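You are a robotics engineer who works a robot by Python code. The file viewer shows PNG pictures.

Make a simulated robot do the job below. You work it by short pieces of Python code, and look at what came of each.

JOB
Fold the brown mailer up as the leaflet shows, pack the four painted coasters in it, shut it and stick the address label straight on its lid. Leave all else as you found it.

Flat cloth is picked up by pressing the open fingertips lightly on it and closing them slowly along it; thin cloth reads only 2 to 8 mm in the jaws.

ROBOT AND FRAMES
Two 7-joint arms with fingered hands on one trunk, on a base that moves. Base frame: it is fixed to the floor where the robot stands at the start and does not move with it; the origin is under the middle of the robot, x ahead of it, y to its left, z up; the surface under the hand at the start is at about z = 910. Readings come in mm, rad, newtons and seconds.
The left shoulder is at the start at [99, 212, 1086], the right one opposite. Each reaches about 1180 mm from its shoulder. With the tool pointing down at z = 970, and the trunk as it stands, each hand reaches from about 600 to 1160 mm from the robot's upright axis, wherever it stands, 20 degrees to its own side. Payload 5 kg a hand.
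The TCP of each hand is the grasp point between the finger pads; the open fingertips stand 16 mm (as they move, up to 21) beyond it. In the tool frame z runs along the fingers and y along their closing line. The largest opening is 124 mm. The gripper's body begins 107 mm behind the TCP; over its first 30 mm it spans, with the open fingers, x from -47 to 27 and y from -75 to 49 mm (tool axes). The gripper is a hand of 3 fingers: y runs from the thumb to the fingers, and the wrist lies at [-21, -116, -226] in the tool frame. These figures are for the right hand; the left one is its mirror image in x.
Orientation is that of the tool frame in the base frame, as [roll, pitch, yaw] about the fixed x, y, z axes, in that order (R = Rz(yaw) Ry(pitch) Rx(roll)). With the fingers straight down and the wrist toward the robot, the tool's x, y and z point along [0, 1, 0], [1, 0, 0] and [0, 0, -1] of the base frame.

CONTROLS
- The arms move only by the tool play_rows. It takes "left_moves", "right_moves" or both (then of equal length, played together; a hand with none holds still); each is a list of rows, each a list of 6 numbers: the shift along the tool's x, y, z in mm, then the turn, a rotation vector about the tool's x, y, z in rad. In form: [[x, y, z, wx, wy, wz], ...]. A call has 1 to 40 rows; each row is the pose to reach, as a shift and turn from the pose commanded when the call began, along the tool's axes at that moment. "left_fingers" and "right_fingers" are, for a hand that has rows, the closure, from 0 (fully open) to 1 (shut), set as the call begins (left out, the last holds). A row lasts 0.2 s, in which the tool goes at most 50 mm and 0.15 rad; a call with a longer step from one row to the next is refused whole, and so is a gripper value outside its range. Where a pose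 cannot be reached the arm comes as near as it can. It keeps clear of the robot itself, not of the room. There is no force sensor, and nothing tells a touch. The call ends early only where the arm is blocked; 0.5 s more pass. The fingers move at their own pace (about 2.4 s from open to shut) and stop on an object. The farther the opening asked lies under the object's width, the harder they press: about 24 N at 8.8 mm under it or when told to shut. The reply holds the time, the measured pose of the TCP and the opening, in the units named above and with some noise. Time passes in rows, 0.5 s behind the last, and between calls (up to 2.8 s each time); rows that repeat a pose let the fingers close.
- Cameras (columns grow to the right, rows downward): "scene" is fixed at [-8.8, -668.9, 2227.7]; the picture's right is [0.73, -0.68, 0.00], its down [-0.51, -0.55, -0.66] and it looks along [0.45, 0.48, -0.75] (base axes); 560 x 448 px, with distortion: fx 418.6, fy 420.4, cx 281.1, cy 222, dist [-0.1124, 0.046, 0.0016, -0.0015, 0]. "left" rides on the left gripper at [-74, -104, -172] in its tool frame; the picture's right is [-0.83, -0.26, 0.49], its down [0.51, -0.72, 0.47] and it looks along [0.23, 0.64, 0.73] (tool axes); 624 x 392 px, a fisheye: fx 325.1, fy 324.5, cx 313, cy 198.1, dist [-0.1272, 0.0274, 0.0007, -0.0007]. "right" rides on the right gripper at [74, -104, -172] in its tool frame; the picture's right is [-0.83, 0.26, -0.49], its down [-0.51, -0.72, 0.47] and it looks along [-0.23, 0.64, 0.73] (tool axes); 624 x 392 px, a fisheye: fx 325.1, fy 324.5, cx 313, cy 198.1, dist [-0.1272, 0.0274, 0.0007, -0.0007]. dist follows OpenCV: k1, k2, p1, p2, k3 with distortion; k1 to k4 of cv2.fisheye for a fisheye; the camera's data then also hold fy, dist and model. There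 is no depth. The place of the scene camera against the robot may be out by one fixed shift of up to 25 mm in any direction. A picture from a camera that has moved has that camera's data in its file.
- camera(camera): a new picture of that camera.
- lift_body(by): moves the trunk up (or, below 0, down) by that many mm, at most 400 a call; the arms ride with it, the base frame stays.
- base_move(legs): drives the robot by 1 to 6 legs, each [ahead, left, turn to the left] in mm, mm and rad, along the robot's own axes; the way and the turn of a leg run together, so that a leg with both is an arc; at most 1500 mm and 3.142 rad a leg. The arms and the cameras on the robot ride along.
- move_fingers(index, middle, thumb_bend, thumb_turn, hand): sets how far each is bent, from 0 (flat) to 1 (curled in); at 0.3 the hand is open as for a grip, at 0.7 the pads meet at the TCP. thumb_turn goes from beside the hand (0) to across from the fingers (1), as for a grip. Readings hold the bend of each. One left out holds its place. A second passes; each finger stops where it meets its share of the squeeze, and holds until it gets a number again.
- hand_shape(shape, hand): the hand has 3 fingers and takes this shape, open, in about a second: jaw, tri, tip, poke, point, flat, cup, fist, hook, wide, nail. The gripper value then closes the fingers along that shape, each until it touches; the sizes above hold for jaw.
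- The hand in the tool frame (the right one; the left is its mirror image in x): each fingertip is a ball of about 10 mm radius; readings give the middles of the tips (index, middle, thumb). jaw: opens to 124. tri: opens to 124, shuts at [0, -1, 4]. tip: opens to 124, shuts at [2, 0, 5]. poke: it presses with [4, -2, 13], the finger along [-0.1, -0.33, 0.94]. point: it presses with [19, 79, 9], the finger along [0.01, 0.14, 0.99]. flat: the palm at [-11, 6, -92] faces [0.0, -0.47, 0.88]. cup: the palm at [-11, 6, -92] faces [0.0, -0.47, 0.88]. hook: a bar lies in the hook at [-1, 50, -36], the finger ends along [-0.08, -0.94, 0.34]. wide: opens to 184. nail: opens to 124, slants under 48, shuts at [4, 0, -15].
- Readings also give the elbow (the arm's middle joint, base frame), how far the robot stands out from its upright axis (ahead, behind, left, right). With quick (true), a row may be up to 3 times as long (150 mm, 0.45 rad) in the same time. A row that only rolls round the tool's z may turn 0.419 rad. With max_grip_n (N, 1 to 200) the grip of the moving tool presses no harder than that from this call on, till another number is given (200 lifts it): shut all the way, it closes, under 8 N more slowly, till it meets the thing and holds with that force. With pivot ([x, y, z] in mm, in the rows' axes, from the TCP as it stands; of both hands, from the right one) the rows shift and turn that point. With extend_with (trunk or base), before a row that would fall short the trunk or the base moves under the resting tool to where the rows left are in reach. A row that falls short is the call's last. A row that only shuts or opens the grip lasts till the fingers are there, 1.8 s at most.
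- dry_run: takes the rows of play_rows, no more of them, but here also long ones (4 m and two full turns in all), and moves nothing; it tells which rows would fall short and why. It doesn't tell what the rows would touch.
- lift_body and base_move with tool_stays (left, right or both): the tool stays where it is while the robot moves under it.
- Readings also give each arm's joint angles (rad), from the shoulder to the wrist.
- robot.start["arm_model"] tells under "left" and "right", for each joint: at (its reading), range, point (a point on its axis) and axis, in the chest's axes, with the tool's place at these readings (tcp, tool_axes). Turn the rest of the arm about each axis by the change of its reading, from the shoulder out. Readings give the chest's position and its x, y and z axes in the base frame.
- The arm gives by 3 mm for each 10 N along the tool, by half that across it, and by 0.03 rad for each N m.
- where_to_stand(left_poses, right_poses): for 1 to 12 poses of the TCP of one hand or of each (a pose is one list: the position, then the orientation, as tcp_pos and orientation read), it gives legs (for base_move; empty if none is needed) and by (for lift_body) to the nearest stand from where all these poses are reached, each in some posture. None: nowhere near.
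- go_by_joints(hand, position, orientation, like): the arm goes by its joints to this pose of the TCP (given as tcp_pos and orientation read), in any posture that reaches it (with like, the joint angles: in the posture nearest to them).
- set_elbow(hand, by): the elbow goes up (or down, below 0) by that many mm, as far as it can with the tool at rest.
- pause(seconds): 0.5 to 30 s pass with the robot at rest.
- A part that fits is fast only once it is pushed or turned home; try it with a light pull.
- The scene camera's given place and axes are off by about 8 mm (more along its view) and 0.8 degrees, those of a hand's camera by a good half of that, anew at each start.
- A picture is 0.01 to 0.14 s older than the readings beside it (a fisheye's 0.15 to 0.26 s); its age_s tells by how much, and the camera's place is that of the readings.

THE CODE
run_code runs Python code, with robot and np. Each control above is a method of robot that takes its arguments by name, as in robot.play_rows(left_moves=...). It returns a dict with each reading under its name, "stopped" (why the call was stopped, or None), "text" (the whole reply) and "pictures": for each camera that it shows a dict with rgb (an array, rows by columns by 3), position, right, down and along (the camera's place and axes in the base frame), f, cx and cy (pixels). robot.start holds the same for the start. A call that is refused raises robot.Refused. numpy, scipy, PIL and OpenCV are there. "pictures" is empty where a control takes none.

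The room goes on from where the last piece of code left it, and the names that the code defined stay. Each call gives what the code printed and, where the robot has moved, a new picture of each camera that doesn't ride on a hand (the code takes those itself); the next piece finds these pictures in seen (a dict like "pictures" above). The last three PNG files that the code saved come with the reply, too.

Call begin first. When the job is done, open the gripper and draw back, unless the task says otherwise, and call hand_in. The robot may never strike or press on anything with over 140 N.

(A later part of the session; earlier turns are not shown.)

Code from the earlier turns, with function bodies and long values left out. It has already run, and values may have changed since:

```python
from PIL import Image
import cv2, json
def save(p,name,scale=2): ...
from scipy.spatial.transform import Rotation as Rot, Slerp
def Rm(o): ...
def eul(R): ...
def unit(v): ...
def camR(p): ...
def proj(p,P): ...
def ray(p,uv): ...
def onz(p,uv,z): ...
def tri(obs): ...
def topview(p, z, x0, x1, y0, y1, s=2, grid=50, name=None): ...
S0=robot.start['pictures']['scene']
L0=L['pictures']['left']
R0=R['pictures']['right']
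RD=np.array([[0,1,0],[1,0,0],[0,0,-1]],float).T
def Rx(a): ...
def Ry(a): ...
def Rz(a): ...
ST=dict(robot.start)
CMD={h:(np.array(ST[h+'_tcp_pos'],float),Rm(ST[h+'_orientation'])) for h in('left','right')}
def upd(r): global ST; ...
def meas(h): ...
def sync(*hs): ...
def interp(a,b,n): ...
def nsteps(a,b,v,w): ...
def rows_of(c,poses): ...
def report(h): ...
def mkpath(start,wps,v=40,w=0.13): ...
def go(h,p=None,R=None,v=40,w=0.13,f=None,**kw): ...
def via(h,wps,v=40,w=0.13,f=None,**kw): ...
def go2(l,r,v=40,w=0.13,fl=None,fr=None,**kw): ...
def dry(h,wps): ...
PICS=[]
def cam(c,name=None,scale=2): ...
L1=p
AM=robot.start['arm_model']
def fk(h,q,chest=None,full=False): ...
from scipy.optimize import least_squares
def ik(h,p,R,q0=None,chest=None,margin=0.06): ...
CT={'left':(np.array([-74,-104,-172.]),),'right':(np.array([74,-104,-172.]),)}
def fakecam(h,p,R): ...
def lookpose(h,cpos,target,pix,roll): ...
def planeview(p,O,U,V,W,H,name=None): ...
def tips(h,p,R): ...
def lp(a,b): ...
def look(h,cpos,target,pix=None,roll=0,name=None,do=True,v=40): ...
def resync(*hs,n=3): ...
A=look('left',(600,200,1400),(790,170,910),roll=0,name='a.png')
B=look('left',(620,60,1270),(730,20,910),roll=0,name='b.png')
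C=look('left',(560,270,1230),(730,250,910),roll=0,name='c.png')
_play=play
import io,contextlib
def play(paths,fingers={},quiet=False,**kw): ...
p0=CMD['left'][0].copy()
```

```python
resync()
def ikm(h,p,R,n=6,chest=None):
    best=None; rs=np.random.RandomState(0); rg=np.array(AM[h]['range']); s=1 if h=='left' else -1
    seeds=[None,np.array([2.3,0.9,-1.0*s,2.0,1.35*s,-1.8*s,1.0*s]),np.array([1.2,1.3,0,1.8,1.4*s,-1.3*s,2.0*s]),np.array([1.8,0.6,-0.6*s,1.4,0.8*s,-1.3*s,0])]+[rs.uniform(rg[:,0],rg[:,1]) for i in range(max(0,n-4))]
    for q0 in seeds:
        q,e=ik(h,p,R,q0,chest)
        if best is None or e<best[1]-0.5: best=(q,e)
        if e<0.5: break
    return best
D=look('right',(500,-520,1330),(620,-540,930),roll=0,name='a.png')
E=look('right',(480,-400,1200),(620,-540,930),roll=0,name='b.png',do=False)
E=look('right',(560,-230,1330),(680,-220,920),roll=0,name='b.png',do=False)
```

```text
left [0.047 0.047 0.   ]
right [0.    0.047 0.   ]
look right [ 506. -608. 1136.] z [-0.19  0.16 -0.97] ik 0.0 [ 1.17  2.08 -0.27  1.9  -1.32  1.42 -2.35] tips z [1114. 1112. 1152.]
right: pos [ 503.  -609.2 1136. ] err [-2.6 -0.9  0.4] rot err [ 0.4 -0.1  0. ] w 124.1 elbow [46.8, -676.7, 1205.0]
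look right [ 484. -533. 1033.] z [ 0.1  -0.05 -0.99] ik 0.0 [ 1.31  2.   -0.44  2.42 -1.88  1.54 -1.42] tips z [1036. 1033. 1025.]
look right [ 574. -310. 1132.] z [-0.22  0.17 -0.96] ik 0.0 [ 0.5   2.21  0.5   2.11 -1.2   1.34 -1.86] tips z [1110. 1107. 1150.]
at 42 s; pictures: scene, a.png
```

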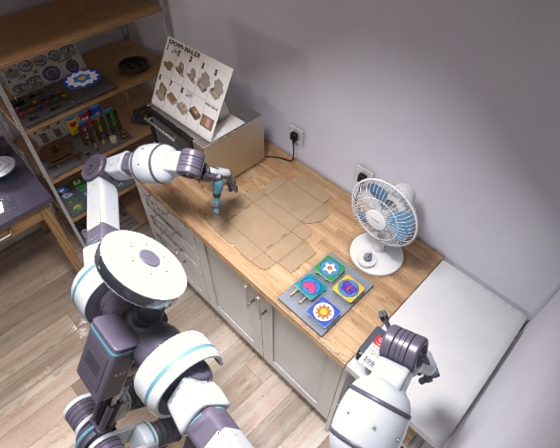

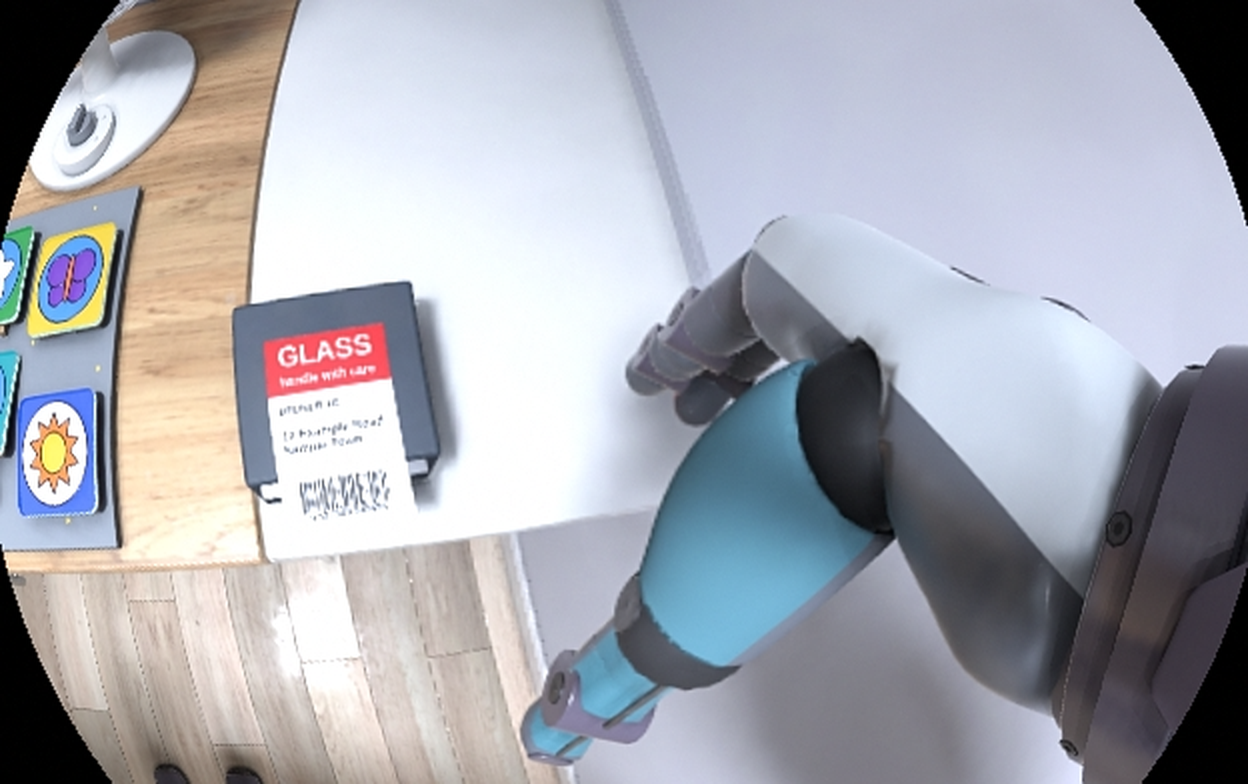

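```python
E=look('right',(420,-420,1160),(600,-540,940),roll=0,name='a.png',pix=(200,196),do=False)
E=look('right',(450,-390,1240),(600,-540,940),roll=0,name='a.png',pix=(200,196))
F=look('right',(560,-230,1300),(680,-220,920),roll=0,name='b.png')
print(dry('right',[lookpose('right',np.array((600,-20,1350.)),(760,80,910),(186,196),0)]))
```

```text
look right [ 471. -551. 1000.] z [ 0.26 -0.03 -0.96] ik 17.5 [ 1.08  2.46 -0.68  2.45 -2.08  0.73 -1.24] tips z [1011. 1005.  984.]
look right [ 458. -515. 1067.] z [ 0.1  -0.   -0.99] ik 0.0 [ 1.49  1.98 -0.46  2.43 -1.76  1.63 -1.5 ] tips z [1068. 1065. 1062.]
right: pos [ 458.6 -514.2 1070. ] err [0.9 1.1 2.7] rot err [ 0.2 -0.3 -0.2] w 124.1 elbow [-19.1, -652.2, 1245.1]
look right [ 579. -309. 1103.] z [-0.2   0.17 -0.96] ik 0.0 [ 0.54  2.26  0.38  2.15 -1.21  1.21 -1.85] tips z [1081. 1078. 1119.]
right: pos [ 578.4 -312.5 1102.7] err [-0.3 -3.1  0.1] rot err [-0.1 -0.1 -0.2] w 124.1 elbow [173.8, -595.6, 1370.9]
every row is in reach
right fingertips at the last pose, as now bent (base frame): [[721.0, -72.0, 1131.0], [717.0, -96.0, 1125.0], [582.0, -58.0, 1163.0]]
at 45 s; pictures: scene, a.png, b.png
```

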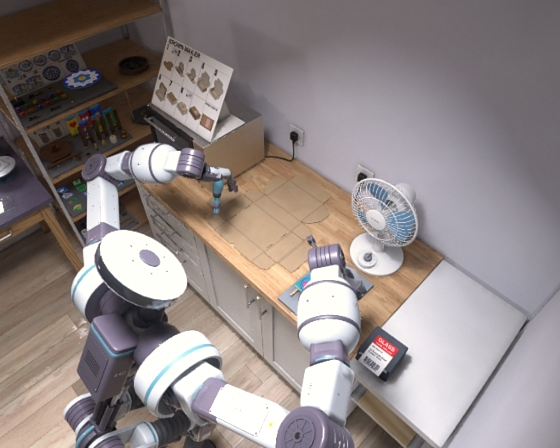

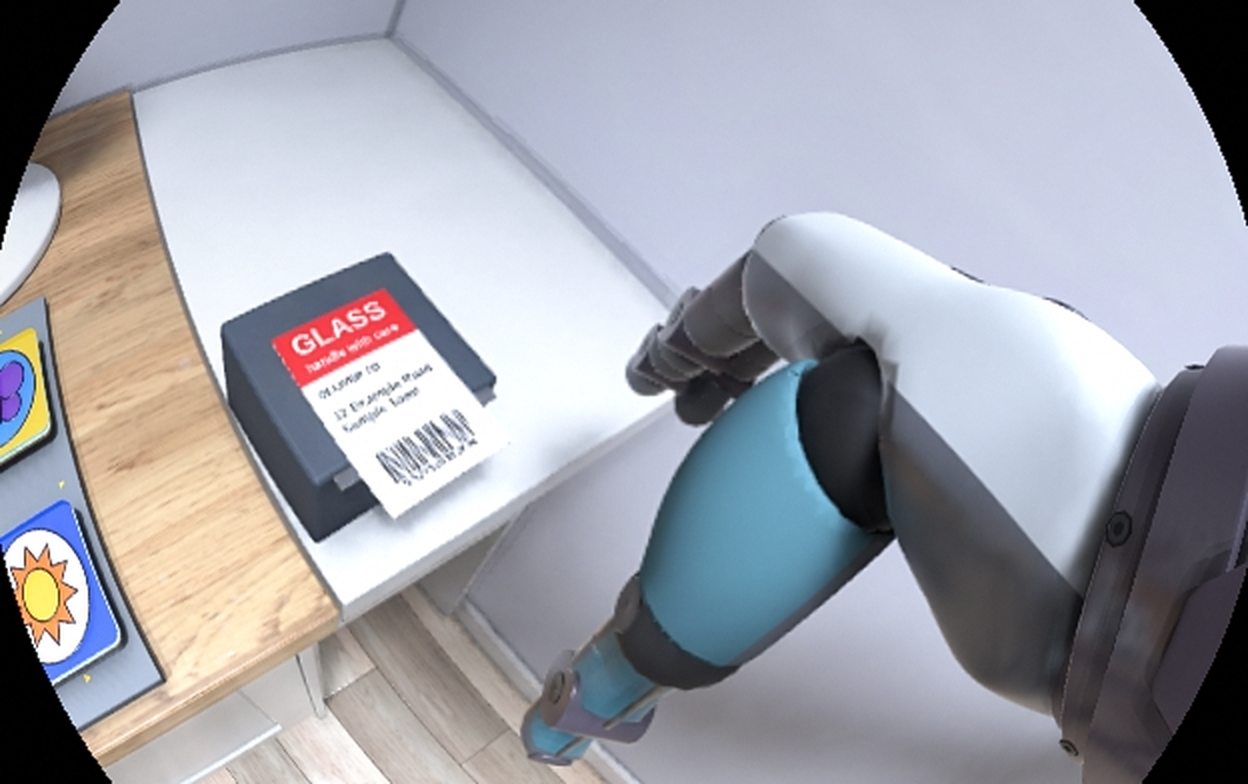

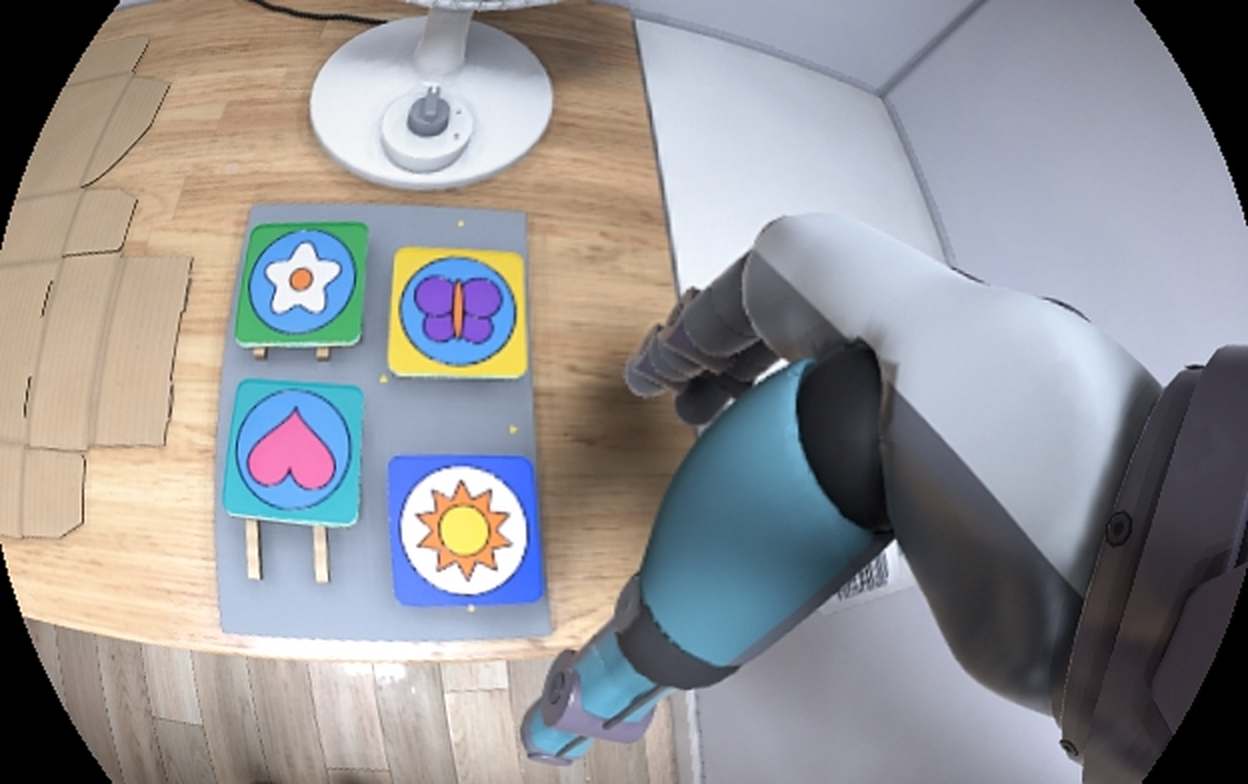

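```python
G=look('right',(600,-40,1350),(760,80,910),roll=0,name='a.png')
H=look('right',(640,-60,1280),(720,-20,910),roll=-40,name='b.png')
I=look('right',(560,-130,1250),(700,-60,910),roll=30,name='c.png')
```

```text
look right [ 656.  -82. 1148.] z [-0.19  0.22 -0.96] ik 0.0 [ 0.14  2.5   0.86  1.96 -1.11  1.05 -1.9 ] tips z [1131. 1124. 1162.]
right: pos [ 656.   -81.8 1149.2] err [-0.1  0.2  0.9] rot err [-0.3 -0.   0.1] w 124.1 elbow [320.1, -493.9, 1411.5]
look right [ 717. -126. 1092.] z [-0.24 -0.17 -0.96] ik 0.0 [-0.11  2.5   0.99  1.8  -1.23  1.19 -2.5 ] tips z [1068. 1069. 1110.]
right: pos [ 715.8 -126.6 1092.7] err [-1.4 -0.4  0.5] rot err [-0.1 -0.1 -0.1] w 124.1 elbow [383.8, -478.0, 1370.3]
look right [ 575. -159. 1039.] z [-0.07  0.46 -0.89] ik 0.0 [ 0.06  2.17  0.9   2.32 -1.41  1.22 -1.11] tips z [1013. 1004. 1063.]
right: pos [ 573.6 -159.6 1039.2] err [-1.  -0.7  0.3] rot err [ 0.4 -0.2 -0.1] w 124.1 elbow [266.9, -586.0, 1342.5]
at 51 s; pictures: scene, a.png, b.png, c.png
```

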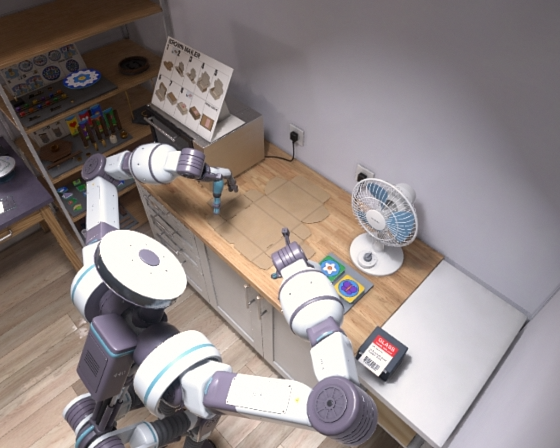

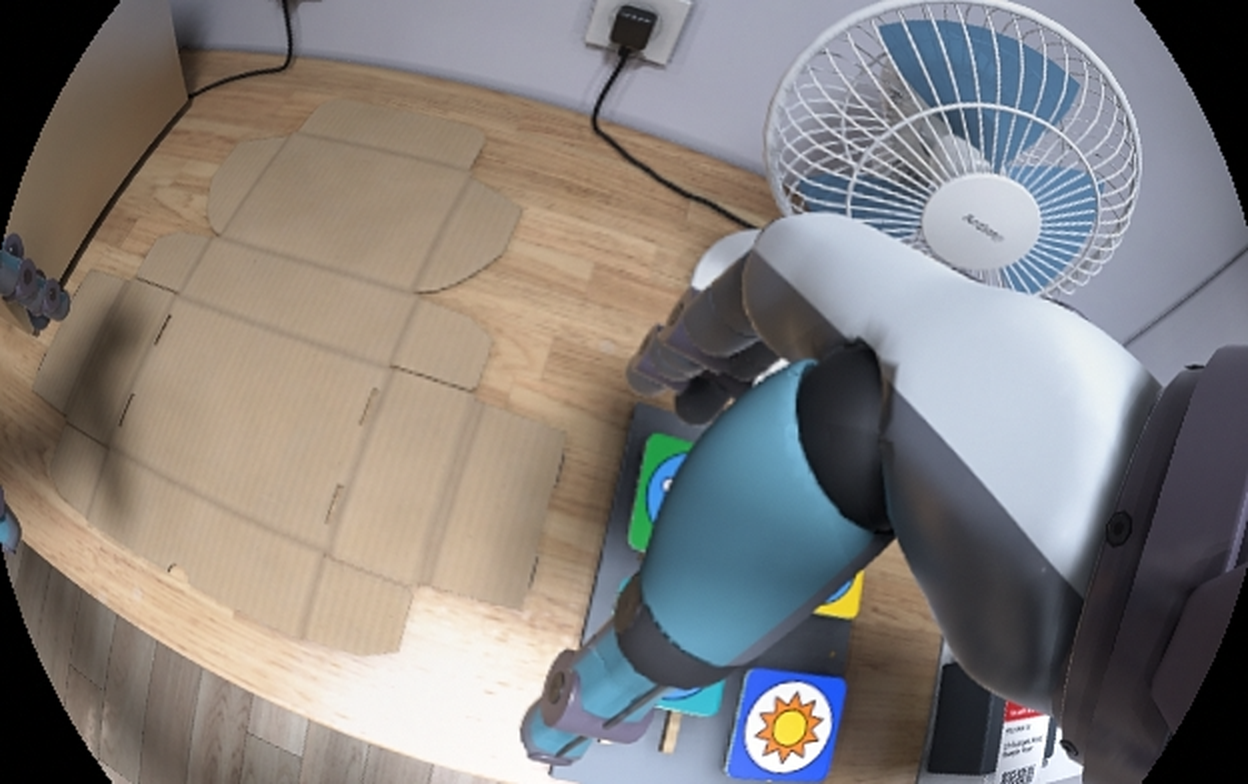

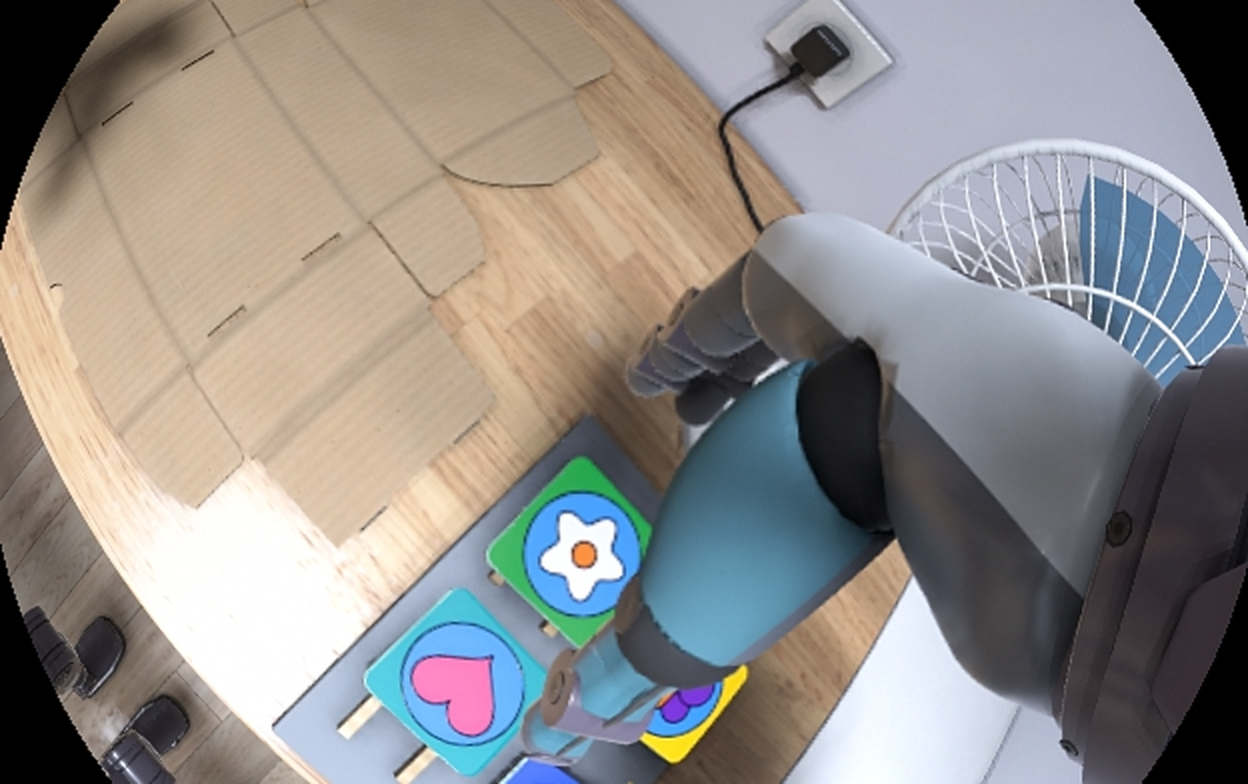

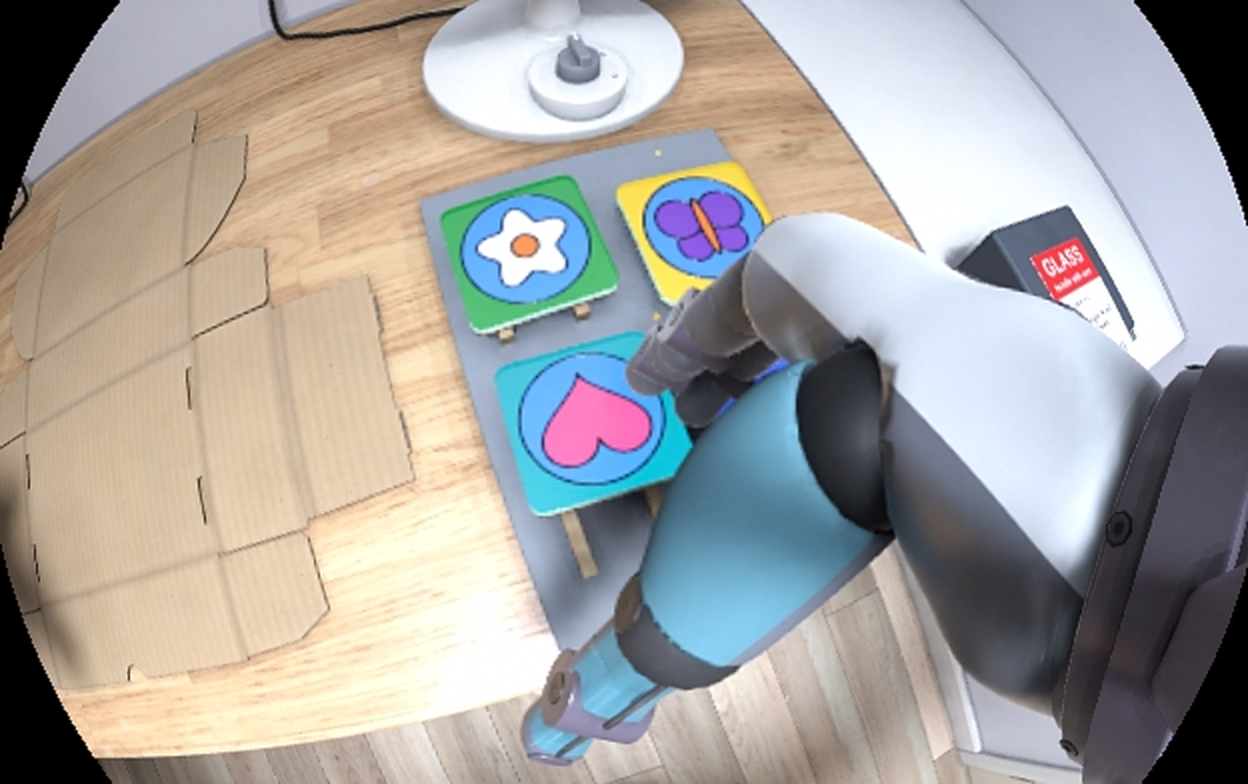

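```python
L0['cam']='left'; R0['cam']='right'; S0['cam']='scene'; L1['cam']='left'
L0['tcp']=(np.array(robot.start['left_tcp_pos']),Rm(robot.start['left_orientation'])); R0['tcp']=(np.array(robot.start['right_tcp_pos']),Rm(robot.start['right_orientation']))
S2=cam('scene')
polyL=np.array([(0,250),(100,280),(400,160),(490,180),(640,330),(630,400),(620,540),(750,690),(740,784),(0,784)])/2
polyR=np.array([(1248,320),(1130,330),(820,190),(740,210),(600,360),(610,420),(620,560),(500,700),(510,784),(1248,784)])/2
def maskof(p):
    m=np.full(p['rgb'].shape[:2],255,np.uint8)
    if p['cam']=='scene':
        m[:]=0; cv2.fillPoly(m,[np.array([(215,195),(265,160),(300,165),(350,210),(345,250),(300,262),(270,275),(240,260),(205,215)])],255); return m
    cv2.fillPoly(m,[(polyL if p['cam']=='left' else polyR).astype(np.int32)],0)
    yy,xx=np.mgrid[:392,:624]; m[np.hypot(xx-313,yy-198)>300]=0; m[:3]=0; m[-3:]=0; return m
X0,X1,Y0,Y1=530,1140,-430,460
def prep(p,z=912):
    im=topview(p,z,X0,X1,Y0,Y1,s=1,grid=0).astype(np.float32); g=np.log(im[...,2]+im[...,1]+30)
    g=cv2.GaussianBlur(g,(0,0),1.2)-cv2.GaussianBlur(g,(0,0),7)
    q=dict(p); q['rgb']=maskof(p); m=topview(q,z,X0,X1,Y0,Y1,s=1,grid=0)>250
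    xs=np.arange(X1,X0,-1); ys=np.arange(Y1,Y0,-1); Y,X=np.meshgrid(ys,xs)
    m&=~((X>505)&(X<850)&(Y<-95)&(Y>-385)); m&=~(np.hypot(X-940,Y+250)<150)
    return np.clip(g,-0.12,0.12),m
def matches(pics,sr=22,hw=22,thr=0.72):
    T=[prep(p) for p in pics]; out=[]
    for i in range(len(pics)):
        for j in range(i+1,len(pics)):
            for r in range(hw+sr,X1-X0-hw-sr,25):
                for c in range(hw+sr,Y1-Y0-hw-sr,25):
                    if not T[i][1][r-hw:r+hw,c-hw:c+hw].all() or not T[j][1][r-hw-8:r+hw+8,c-hw-8:c+hw+8].all(): continue
                    t=T[i][0][r-hw:r+hw+1,c-hw:c+hw+1]; s=T[j][0][r-hw-sr:r+hw+sr+1,c-hw-sr:c+hw+sr+1]
                    m=cv2.matchTemplate(s,t,cv2.TM_CCOEFF_NORMED); a,b=np.unravel_index(m.argmax(),m.shape)
                    if m[a,b]<thr or min(a,b)<1 or max(a,b)>=2*sr: continue
                    mm=m.copy(); mm[max(0,a-4):a+5,max(0,b-4):b+5]=-1
                    if mm.max()>m[a,b]-0.12: continue
                    da=0.5*(m[a-1,b]-m[a+1,b])/(m[a-1,b]-2*m[a,b]+m[a+1,b]); db=0.5*(m[a,b-1]-m[a,b+1])/(m[a,b-1]-2*m[a,b]+m[a,b+1])
                    P1=np.array([X1-r,Y1-c,912.]); P2=np.array([X1-(r+a+da-sr),Y1-(c+b+db-sr),912.])
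                    out.append((i,j,proj(pics[i],P1)[0],proj(pics[j],P2)[0]))
    return out
pics=[L0,A,B,C,L1,R0,F,G,H,I]
M=matches(pics); print(len(M))
import collections; print(collections.Counter((m[0],m[1]) for m in M))
def corr(p,x):
    q=dict(p); Mx=camR(p); q['position']=p['position']+Mx.T@x[:3]; Mn=Rot.from_rotvec(x[3:6]).as_matrix()@Mx
    q['right'],q['down'],q['along']=Mn; return q
def ba(pics,M):
    n=len(pics); grp=collections.defaultdict(list)
    for m in M: grp[m[0],m[1]].append(m)
    grp={k:(np.array([m[2] for m in v]),np.array([m[3] for m in v])) for k,v in grp.items()}
    def f(x):
        q=[corr(p,(x[:6] if p['cam']=='left' else x[6:12])+x[13+6*k:19+6*k]) for k,p in enumerate(pics)]
        r=[]
        for (i,j),(a,b) in grp.items():
            d=(onz(q[i],a,x[12])-onz(q[j],b,x[12]))[:,:2].ravel()/1.0; r.append(np.sign(d)*np.sqrt(2*np.log1p(d*d/2)))
        r.append(x[:12]/np.tile([4,4,4,.008,.008,.008],2)); r.append(x[13:]/np.tile([.8,.8,.8,.002,.002,.002],n)); r.append([(x[12]-912)/8])
        return np.concatenate(r)
    x0=np.zeros(13+6*n); x0[12]=912
    s=least_squares(f,x0,x_scale=np.r_[np.tile([1,1,1,.003,.003,.003],2),1,np.tile([1,1,1,.003,.003,.003],n)],max_nfev=40)
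    cov=np.linalg.inv(s.jac.T@s.jac); print('sd',np.sqrt(np.diag(cov))[:13]); print('median res',np.median(np.abs(s.fun))); return s.x
x=ba(pics,M); print(x[:6],x[6:12],x[12]); print(x[13:].reshape(-1,6))
```

```text
3589
Counter({(1, 3): 182, (1, 4): 179, (3, 4): 167, (7, 9): 149, (7, 8): 148, (0, 1): 140, (1, 2): 135, (8, 9): 132, (1, 7): 125, (4, 7): 120, (2, 7): 109, (0, 2): 105, (2, 3): 102, (0, 3): 99, (0, 4): 95, (3, 7): 90, (0, 7): 88, (2, 4): 86, (1, 9): 82, (6, 9): 77, (0, 9): 75, (5, 9): 75, (2, 8): 74, (2, 9): 72, (4, 9): 71, (4, 8): 68, (0, 8): 63, (1, 8): 63, (6, 8): 61, (6, 7): 60, (5, 8): 59, (3, 9): 53, (5, 7): 53, (2, 6): 51, (5, 6): 48, (3, 8): 41, (1, 6): 38, (0, 6): 32, (2, 5): 29, (4, 6): 25, (0, 5): 20, (4, 5): 17, (1, 5): 14, (3, 6): 12, (3, 5): 5})
sd [1.169 0.964 1.393 0.001 0.001 0.002 0.92  0.864 1.445 0.001 0.001 0.002 1.514]
median res 0.2500016895961007
[-0.397  9.848 -2.265  0.003 -0.006  0.005] [ 6.311  0.438 -4.02  -0.011 -0.    -0.001] 916.4850877480684
[[-0.336 -0.023  0.169 -0.     0.     0.002]
 [-0.241  1.356 -0.187  0.001 -0.002 -0.001]
 [-0.12  -2.919 -1.051  0.001  0.001 -0.002]
 [ 1.157  2.347 -0.587 -0.002 -0.     0.001]
 [-0.476 -0.366  1.566  0.001  0.     0.001]
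 [-0.729 -0.94  -0.657 -0.002 -0.003  0.001]
 [-2.913 -1.714  1.395  0.002 -0.004  0.   ]
 [ 1.222  0.488 -0.429  0.004  0.001  0.002]
 [ 0.499  0.386  0.168 -0.     0.002 -0.001]
 [ 2.173  1.797 -0.637 -0.005  0.004 -0.003]]
at 51 s; pictures: none, as the robot has not moved
```

```python
for p in pics:
    if 'tcp' in p:
        tp,tR=p['tcp']; print(p['cam'],tR.T@(p['position']-tp),Rot.from_matrix((camR(p)@tR)@CT[p['cam']][1].T).as_rotvec())
CAL={'left':x[:6].copy(),'right':x[6:12].copy()}
def drawtips(p,ft,cols,s=3):
    im=cv2.resize(p['rgb'],None,fx=s,fy=s,interpolation=cv2.INTER_CUBIC)
    for q,col in cols:
        for t in ft:
            P=p['tcp'][0]+p['tcp'][1]@np.array(t); uv=proj(q,P)[0]; r=10/np.linalg.norm(P-q['position'])*q['f']
            cv2.circle(im,(int((uv[0]+.5)*s),int((uv[1]+.5)*s)),int(r*s),col,1,cv2.LINE_AA)
    return im
a=drawtips(A,robot.start['left_fingertips'],[(A,(255,0,0)),(corr(A,CAL['left']),(0,255,0))])
b=drawtips(G,robot.start['right_fingertips'],[(G,(255,0,0)),(corr(G,CAL['right']),(0,255,0))])
Image.fromarray(np.hstack([a[380:,650:1250],b[380:,650:1250]])).save('a.png')
```

```text
left [ -74.908 -101.964 -173.238] [0. 0. 0.]
left [ -74.545 -102.13  -172.658] [-0.002 -0.    -0.   ]
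left [ -72.908 -104.29  -170.761] [-0.003 -0.    -0.003]
left [ -74.85  -102.182 -172.411] [ 0.001 -0.     0.   ]
left [ -73.478 -102.938 -172.246] [-0.    -0.001  0.   ]
right [  71.848 -103.015 -172.714] [0. 0. 0.]
right [  72.956 -103.735 -171.584] [-0.001  0.     0.002]
right [  73.088 -104.672 -171.685] [-0.002 -0.003  0.001]
right [  71.939 -104.696 -171.86 ] [ 0.002 -0.001 -0.001]
right [  75.023 -104.124 -172.407] [ 0.    -0.001  0.001]
at 51 s; pictures: a.png
```

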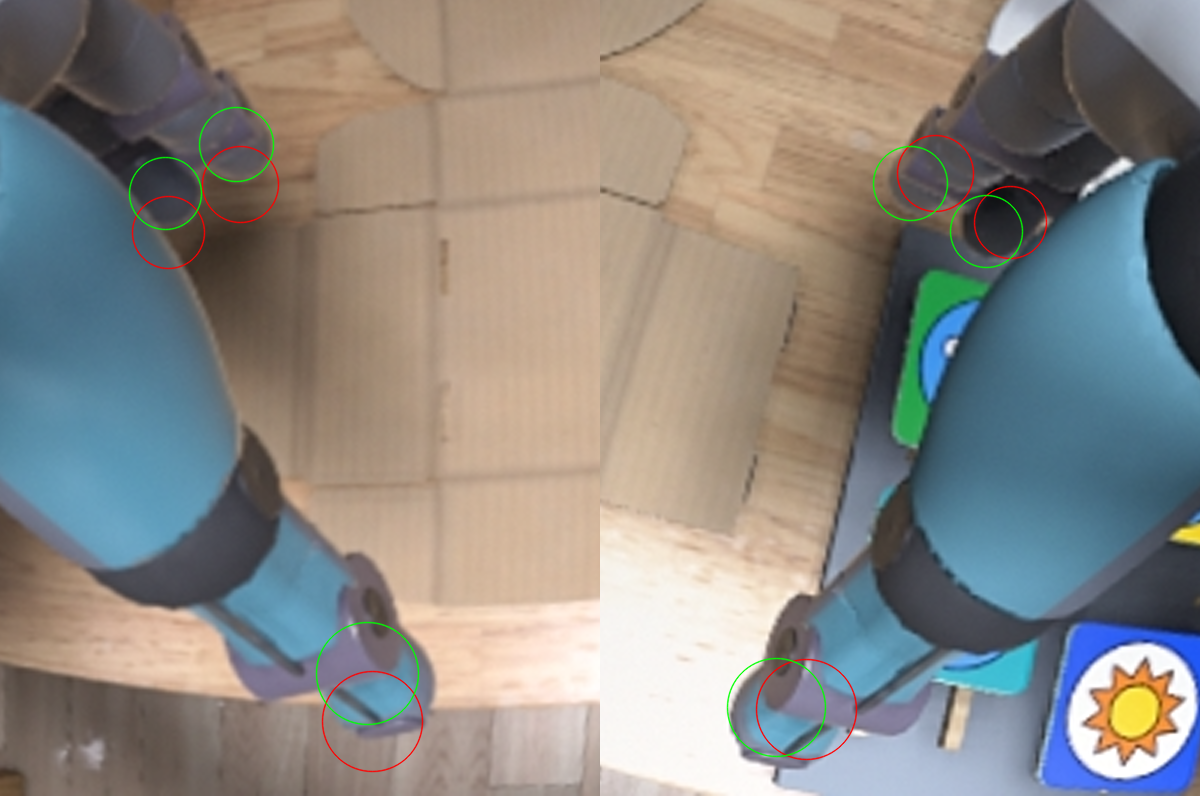

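```python
cp=[corr(p,CAL[p['cam']]+x[13+6*k:19+6*k]) for k,p in enumerate(pics)]
ZB=916.5
def mosaic(ps,z,x0,x1,y0,y1,s):
    acc=0; ws=0
    for p in ps:
        im=topview(p,z,x0,x1,y0,y1,s=s,grid=0).astype(np.float32); q=dict(p); q['rgb']=cv2.GaussianBlur(cv2.erode(maskof(p),np.ones((15,15))),(0,0),5)
        m=topview(q,z,x0,x1,y0,y1,s=s,grid=0).astype(np.float32)/255
        Y,X=np.meshgrid(np.arange(y1,y0,-1/s),np.arange(x1,x0,-1/s)); d=np.sqrt((X-p['position'][0])**2+(Y-p['position'][1])**2+(z-p['position'][2])**2)
        w=m*((p['position'][2]-z)/d**2*400)**4; acc=acc+im*w[...,None]; ws=ws+w
    return np.clip(acc/(ws[...,None]+1e-9),0,255).astype(np.uint8)
def grid(im,x0,x1,y0,y1,s,g=50):
    im=im.copy()
    for x_ in np.arange(np.ceil(x0/g)*g,x1,g):
        r=int((x1-x_)*s); cv2.putText(im,str(int(x_)),(2,r-2),0,0.4,(255,0,0),1)
        for y in np.arange(np.ceil(y0/g)*g,y1,g): cv2.drawMarker(im,(int((y1-y)*s),r),(255,0,0),cv2.MARKER_CROSS,6,1)
    for y in np.arange(np.ceil(y0/g)*g,y1,g): cv2.putText(im,str(int(y)),(int((y1-y)*s)-12,12),0,0.4,(255,0,0),1)
    return im
mo=mosaic(cp,ZB,500,1150,-150,500,2)
Image.fromarray(grid(np.clip((mo.astype(float)-90)*1.6,0,255).astype(np.uint8),500,1150,-150,500,2)).save('a.png')
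print('fan hub',tri([(cp[7],np.array((982,220))/2),(S2,np.array((1127,658))/3)]))
save(S2,'s.png',3)
```

```text
fan hub (array([ 835.37 , -219.311, 1202.414]), [0.5040948701367887, 0.504094870136942])
at 51 s; pictures: a.png, s.png
```

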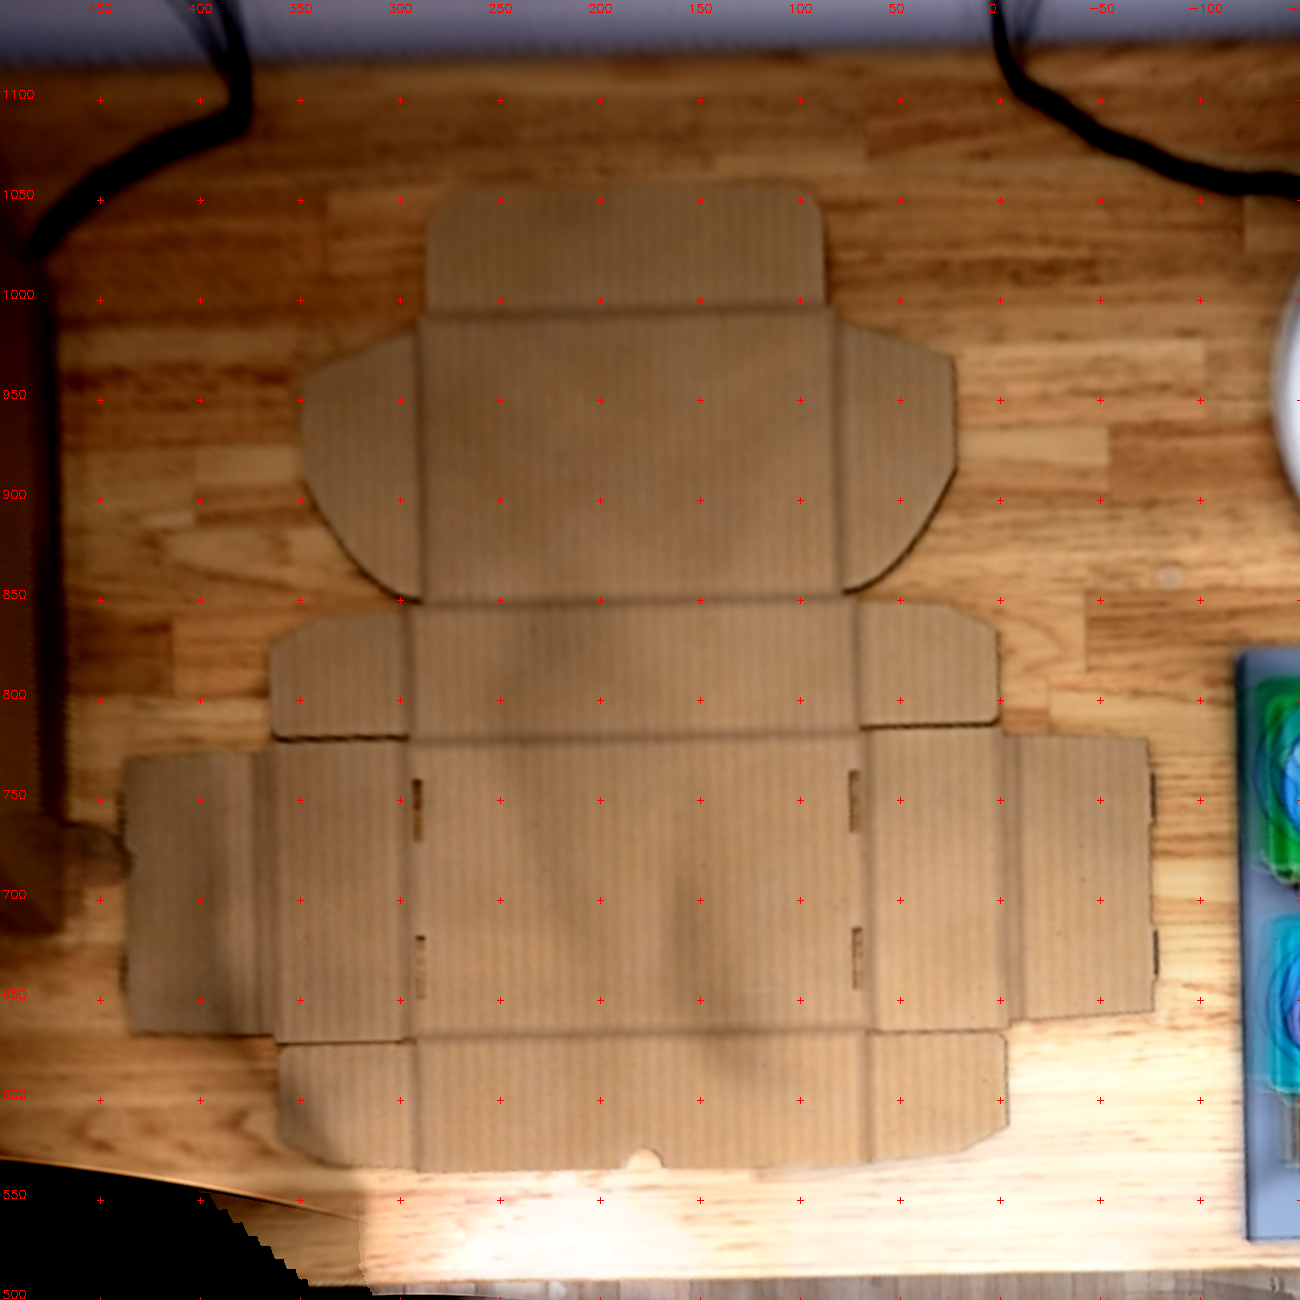

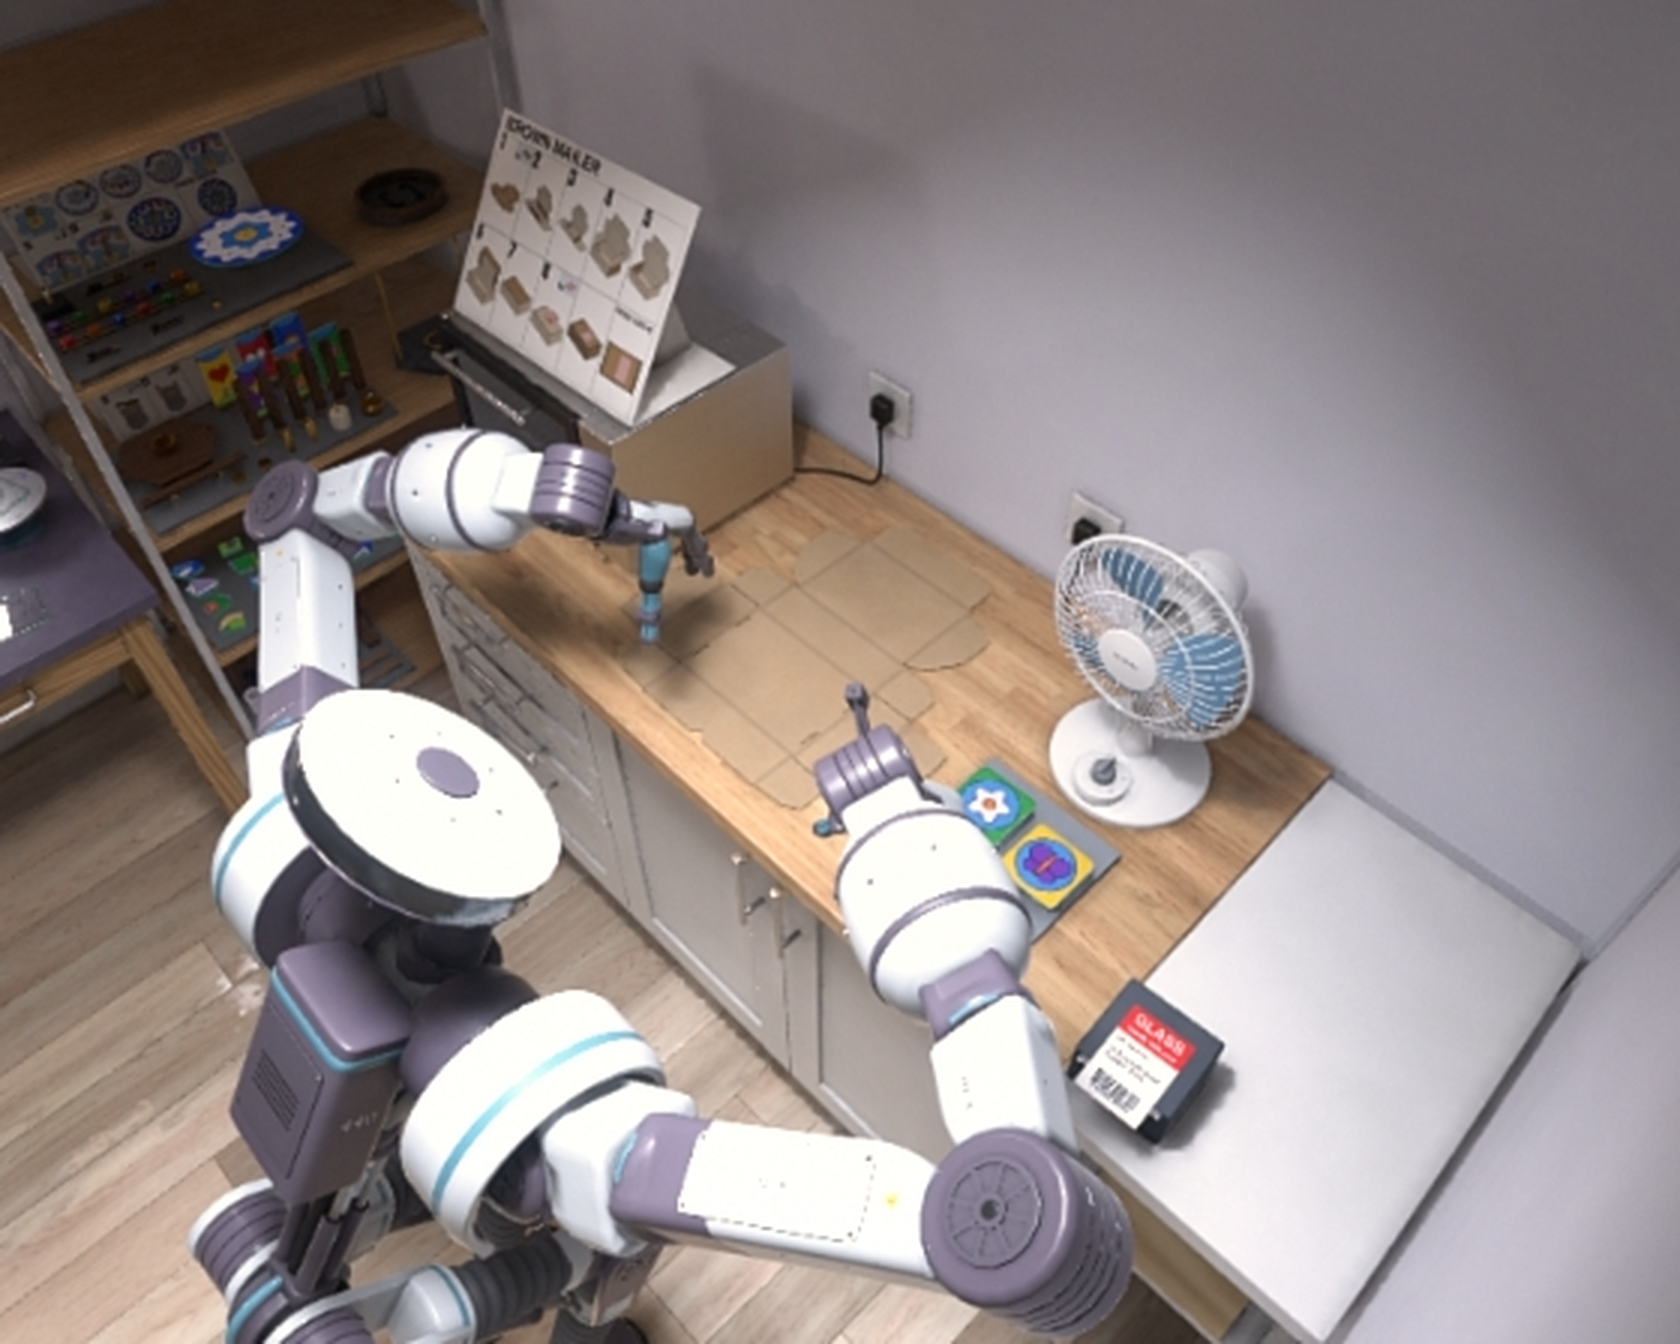

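```python
_cam=cam
def cam(c,name=None,scale=2):
    p=_cam(c,name,scale); q=corr(p,CAL[c]) if c in CAL else p; PICS[-1]=q; return q
# scene camera fit against the mosaic
pts=[((1103,770),None)]
Ms=matches([cp[1],cp[7],cp[3],dict(S2,position=S2['position']+[22,-38,0])],sr=26,hw=24,thr=0.6)
Ms=[m for m in Ms if m[1]==3]; print(len(Ms))
W=np.array([onz([cp[1],cp[7],cp[3]][m[0]],m[2],ZB)[0] for m in Ms]); U=np.array([m[3] for m in Ms])
# add coaster centres and the label's corners
def T2(obs): 
    X,e=tri([(p,np.array(uv)/2) for p,uv in obs]); print(X.round(1),np.round(e,1)); return X
Dc=corr(D,CAL['right']); Ec=corr(E,CAL['right'])
flower=T2([(cp[0],(1108,275)),(cp[2],(1132,267)),(cp[5],(320,252)),(cp[6],(302,279)),(cp[8],(583,555)),(cp[9],(524,246))])
butter=T2([(cp[0],(1181,234)),(cp[5],(431,347)),(cp[6],(459,310)),(cp[9],(705,226))])
sun=T2([(cp[5],(332,508)),(cp[6],(462,530)),(cp[7],(790,729)),(Dc,(54,455))])
lab=[T2([(Dc,(264,342)),(Ec,(273,338)),(cp[9],(1032,256))]),T2([(Dc,(384,323)),(Ec,(385,289)),(cp[9],(1077,236))]),T2([(Dc,(417,517)),(Ec,(511,443))]),T2([(Dc,(287,537)),(Ec,(394,518))])]
W2=np.array([flower,butter,lab[0],lab[1],lab[3]]); U2=np.array([(989,803),(1046,866),(1141,1002),(1196,1048),(1076,1085)])/3-1/3
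def f(x): 
    q=corr(S2,x); return np.r_[(proj(q,W)-U).ravel(),(proj(q,W2)-U2).ravel()*2,x[:3]/20,x[3:]/0.014]
s=least_squares(f,np.zeros(6),loss='soft_l1',f_scale=0.5,x_scale=[1,1,1,.001,.001,.001]); CAL['scene']=s.x; print(s.x,np.median(abs(s.fun)),s.fun[-16:])
```

```text
262
[ 747.7 -172.7  945.8] [0.2 0.6 0.4 0.7 0.3 0.8]
[ 734.2 -279.7  941. ] [1.  1.1 1.1 0.6]
[ 596.7 -280.9  942.8] [1.8 2.3 1.7 3.1]
[ 639.9 -475.   991.5] [0.4 2.  2.5]
[ 646.5 -550.8  989.5] [0.2 2.9 2.7]
[ 532.8 -559.7  982.6] [1.4 1.4]
[ 527.2 -482.3  986.4] [1.6 1.6]
[10.928 24.569  1.679 -0.008 -0.016 -0.001] 0.11856644922497139 [ 0.186  0.417  1.113 -0.074 -3.412  2.21   0.118  1.276 -2.29  -1.571  0.546  1.228  0.084 -0.598 -1.175 -0.094]
at 51 s; pictures: none, as the robot has not moved
```

```python
resync()
go('right',(640,-60,1120),RD)
for cpos in [(600,260,1200),(560,240,1220),(640,250,1250)]:
  for roll in(-30,0,30):
    P,R=lookpose('left',np.array(cpos,float),(620,-60,1160),(470,196),roll); q,e=ikm('left',P,R); print(cpos,roll,P.round(),R[:,2].round(2),round(e),q.round(2),fk('left',q,full=True)[2][[3,5]].round().tolist())
```

```text
left [0.    0.082 0.047]
right [0.047 0.047 0.   ]
right: pos [ 639.4  -59.  1120.5] err [-0.6  1.   0.5] rot err [-0.3 -0.1  0.4] w 124.1 elbow [338.0, -477.7, 1411.7]
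(600, 260, 1200) -30 [ 647.   95. 1071.] [-0.35 -0.86 -0.37] 0 [ 1.56  1.06 -0.71  2.04  2.07 -0.8   0.68] [[317.0, 618.0, 968.0], [624.0, 342.0, 1130.0]]
(600, 260, 1200) 0 [ 696.   94. 1103.] [-0.16 -0.83 -0.54] 0 [ 1.71  1.03 -0.82  1.94  2.19 -0.69  0.09] [[346.0, 608.0, 993.0], [660.0, 341.0, 1154.0]]
(600, 260, 1200) 30 [ 722.   89. 1156.] [ 0.08 -0.81 -0.59] 0 [ 1.77  0.97 -0.8   1.87  2.31 -0.66 -0.46] [[373.0, 592.0, 1000.0], [679.0, 337.0, 1194.0]]
(560, 240, 1220) -30 [ 627.   92. 1080.] [-0.24 -0.87 -0.43] 0 [ 1.83  1.21 -1.01  2.17  1.94 -0.63  0.91] [[286.0, 649.0, 1045.0], [572.0, 329.0, 1155.0]]
(560, 240, 1220) 0 [ 676.   96. 1112.] [-0.06 -0.8  -0.59] 0 [ 1.75  1.11 -0.84  2.07  1.92 -0.62  0.42] [[322.0, 628.0, 1017.0], [608.0, 331.0, 1180.0]]
(560, 240, 1220) 30 [ 704.   91. 1164.] [ 0.18 -0.75 -0.64] 0 [ 1.85  1.06 -0.86  2.    2.05 -0.57 -0.16] [[348.0, 615.0, 1031.0], [628.0, 327.0, 1219.0]]
(640, 250, 1250) -30 [ 666.  103. 1096.] [-0.45 -0.74 -0.49] 0 [ 1.75  0.97 -0.77  1.89  2.09 -1.08  0.65] [[370.0, 593.0, 995.0], [673.0, 338.0, 1193.0]]
(640, 250, 1250) 0 [ 714.   91. 1127.] [-0.27 -0.71 -0.66] 0 [ 1.83  0.9  -0.81  1.78  2.14 -0.99  0.11] [[402.0, 571.0, 1008.0], [709.0, 329.0, 1216.0]]
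(640, 250, 1250) 30 [ 740.   75. 1177.] [-0.02 -0.71 -0.71] 0 [ 1.89  0.83 -0.78  1.71  2.21 -0.96 -0.4 ] [[432.0, 546.0, 1017.0], [728.0, 317.0, 1254.0]]
at 55 s; pictures: scene
```

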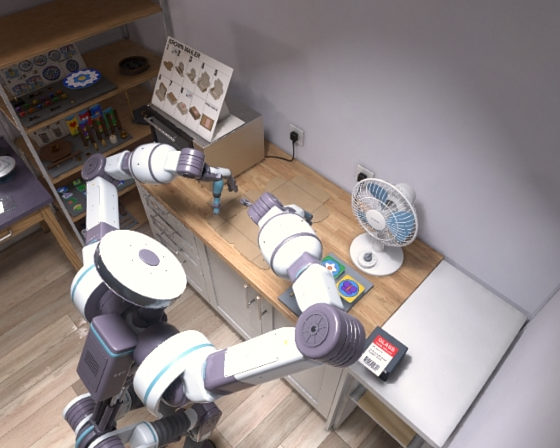

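```python
ZT=914.0
def dbox(P,lo,hi): 
    d=np.maximum(np.maximum(np.array(lo)-P,P-np.array(hi)),0); return np.linalg.norm(d,axis=-1)
def obst(P):
    o={'counter':dbox(P,(506,-830,0),(1200,1000,ZT)),'oven':np.minimum(dbox(P,(680,468,0),(1040,930,1180)),dbox(P,(645,490,930),(700,900,1150))),
       'leaflet':np.min([dbox(P,(705+k*37,468,1180+k*65),(760+k*37,892,1245+k*65)) for k in range(4)],0),
       'fan':np.minimum(np.min([np.linalg.norm(P-np.array([900,-225+95*np.cos(a),1200+95*np.sin(a)]),axis=-1)-62 for a in np.arange(0,6.28,0.4)]+[np.linalg.norm(P-np.array([905,-225,1200]),axis=-1)-75],0),dbox(P,(835,-350,0),(1040,-138,985))),
       'backwall':1122-P[...,0],'rwall':P[...,1]+828,'holder':dbox(P,(525,-580,0),(680,-450,995)),'coasters':dbox(P,(530,-335,0),(825,-118,946)),'shelf':1080-P[...,1]}
    return o
def armsph(h,q,chest=None):
    p,R,pts,ax=fk(h,q,chest,True); S=[]
    for t in np.linspace(0.3,1,5): S.append(np.r_[pts[1]+(pts[3]-pts[1])*t,62])
    for t,r in zip(np.linspace(0.15,1,7),(60,55,60,75,75,55,55)): S.append(np.r_[pts[3]+(pts[5]-pts[3])*t,r])
    S.append(np.r_[pts[6],45]); s=-1 if h=='left' else 1
    for a,r in [((74*s,-104,-172),25),((-12*s,-70,-175),42),((-8*s,-25,-125),42)]: S.append(np.r_[p+R@np.array(a),r])
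    return np.array(S)
def clear(h,q,chest=None):
    S=armsph(h,q,chest); o={k:(v-S[:,3]) for k,v in obst(S[:,:3]).items()}; k=min(o,key=lambda k:o[k].min()); return k,round(float(o[k].min())),int(o[k].argmin())
def armgap(ql,qr,chest=None):
    a=armsph('left',ql,chest); b=armsph('right',qr,chest); d=np.linalg.norm(a[:,None,:3]-b[None,:,:3],axis=2)-a[:,None,3]-b[None,:,3]; return round(float(d.min()))
def check(h,wps,v=60,w=0.2,verbose=True):
    q=np.array(ST[h+'_joint angles']); worst=('',999,0); emax=0
    for p,R in mkpath(CMD[h],wps,v,w):
        q,e=ik(h,p,R,q,margin=0.02); c=clear(h,q); emax=max(emax,e)
        if c[1]<worst[1]: worst=c
    if verbose: print('check',h,'ik err',round(emax,1),'worst',worst,'q',q.round(2),'arm gap',armgap(*([q,ST['right_joint angles']] if h=='left' else [ST['left_joint angles'],q])))
    return emax<1 and worst[1]>10
def report(h):
    p,R=meas(h); c=CMD[h]
    return f"{h}: pos {p.round(1)} err {(p-c[0]).round(1)} rerr {np.degrees(Rot.from_matrix(R@c[1].T).as_rotvec()).round(1)} w {ST[h+'_gripper_width']} clear {clear(h,ST[h+'_joint angles'])}"
def shape(h,s): 
    r=upd(robot.hand_shape(shape=s,hand=h)); print(h,s,ST[h+'_bend'],ST[h+'_fingertips'],ST[h+'_gripper_width'],r['stopped'] or '')
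def grip(h,f,**kw):
    play({h:[CMD[h]]},{h:f},quiet=True,**kw); print(h,'grip',f,ST[h+'_bend'],ST[h+'_fingertips'],ST[h+'_gripper_width'])
def fing(h,**kw):
    r=upd(robot.move_fingers(hand=h,**kw)); print(h,ST[h+'_bend'],ST[h+'_fingertips'],r['stopped'] or '')
def toolview(p,h,s=2.5,x=0,y=(-130,150),z=(-200,40),name=None):
    tp,tR=meas(h); O=tp+tR@np.array([x,y[1],z[0]]); 
    im=planeview(p,O,tR@np.array([0,y[0]-y[1],0]),tR@np.array([0,0,z[1]-z[0]]),int((y[1]-y[0])*s),int((z[1]-z[0])*s))
    for yy in range(-200,200,20):
        for zz in range(-200,60,20): cv2.drawMarker(im,(int((y[1]-yy)*s),int((zz-z[0])*s)),(255,0,0) if (yy or zz) else (0,255,0),cv2.MARKER_CROSS,5 if (yy or zz) else 14,1)
    return im
P,R=lookpose('left',np.array((570,250,1200.)),(635,-60,1150),(480,196),20)
print(P)
if check('left',[(P,R)]): go('left',P,R,v=30)
p=cam('left','a.png'); Image.fromarray(toolview(p,'right')).save('b.png')
```

```text
[ 714.673  106.649 1132.625]
check left ik err 0.0 worst ('oven', 47, 9) q [ 1.81  1.1  -0.9   2.01  2.05 -0.5  -0.04] arm gap 206
left: pos [ 717.3  107.1 1132.9] err [2.6 0.5 0.3] rerr [ 0.  -0.3  0.2] w 123.8 clear ('oven', 45, 9)
at 58 s; pictures: scene, a.png, b.png
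```

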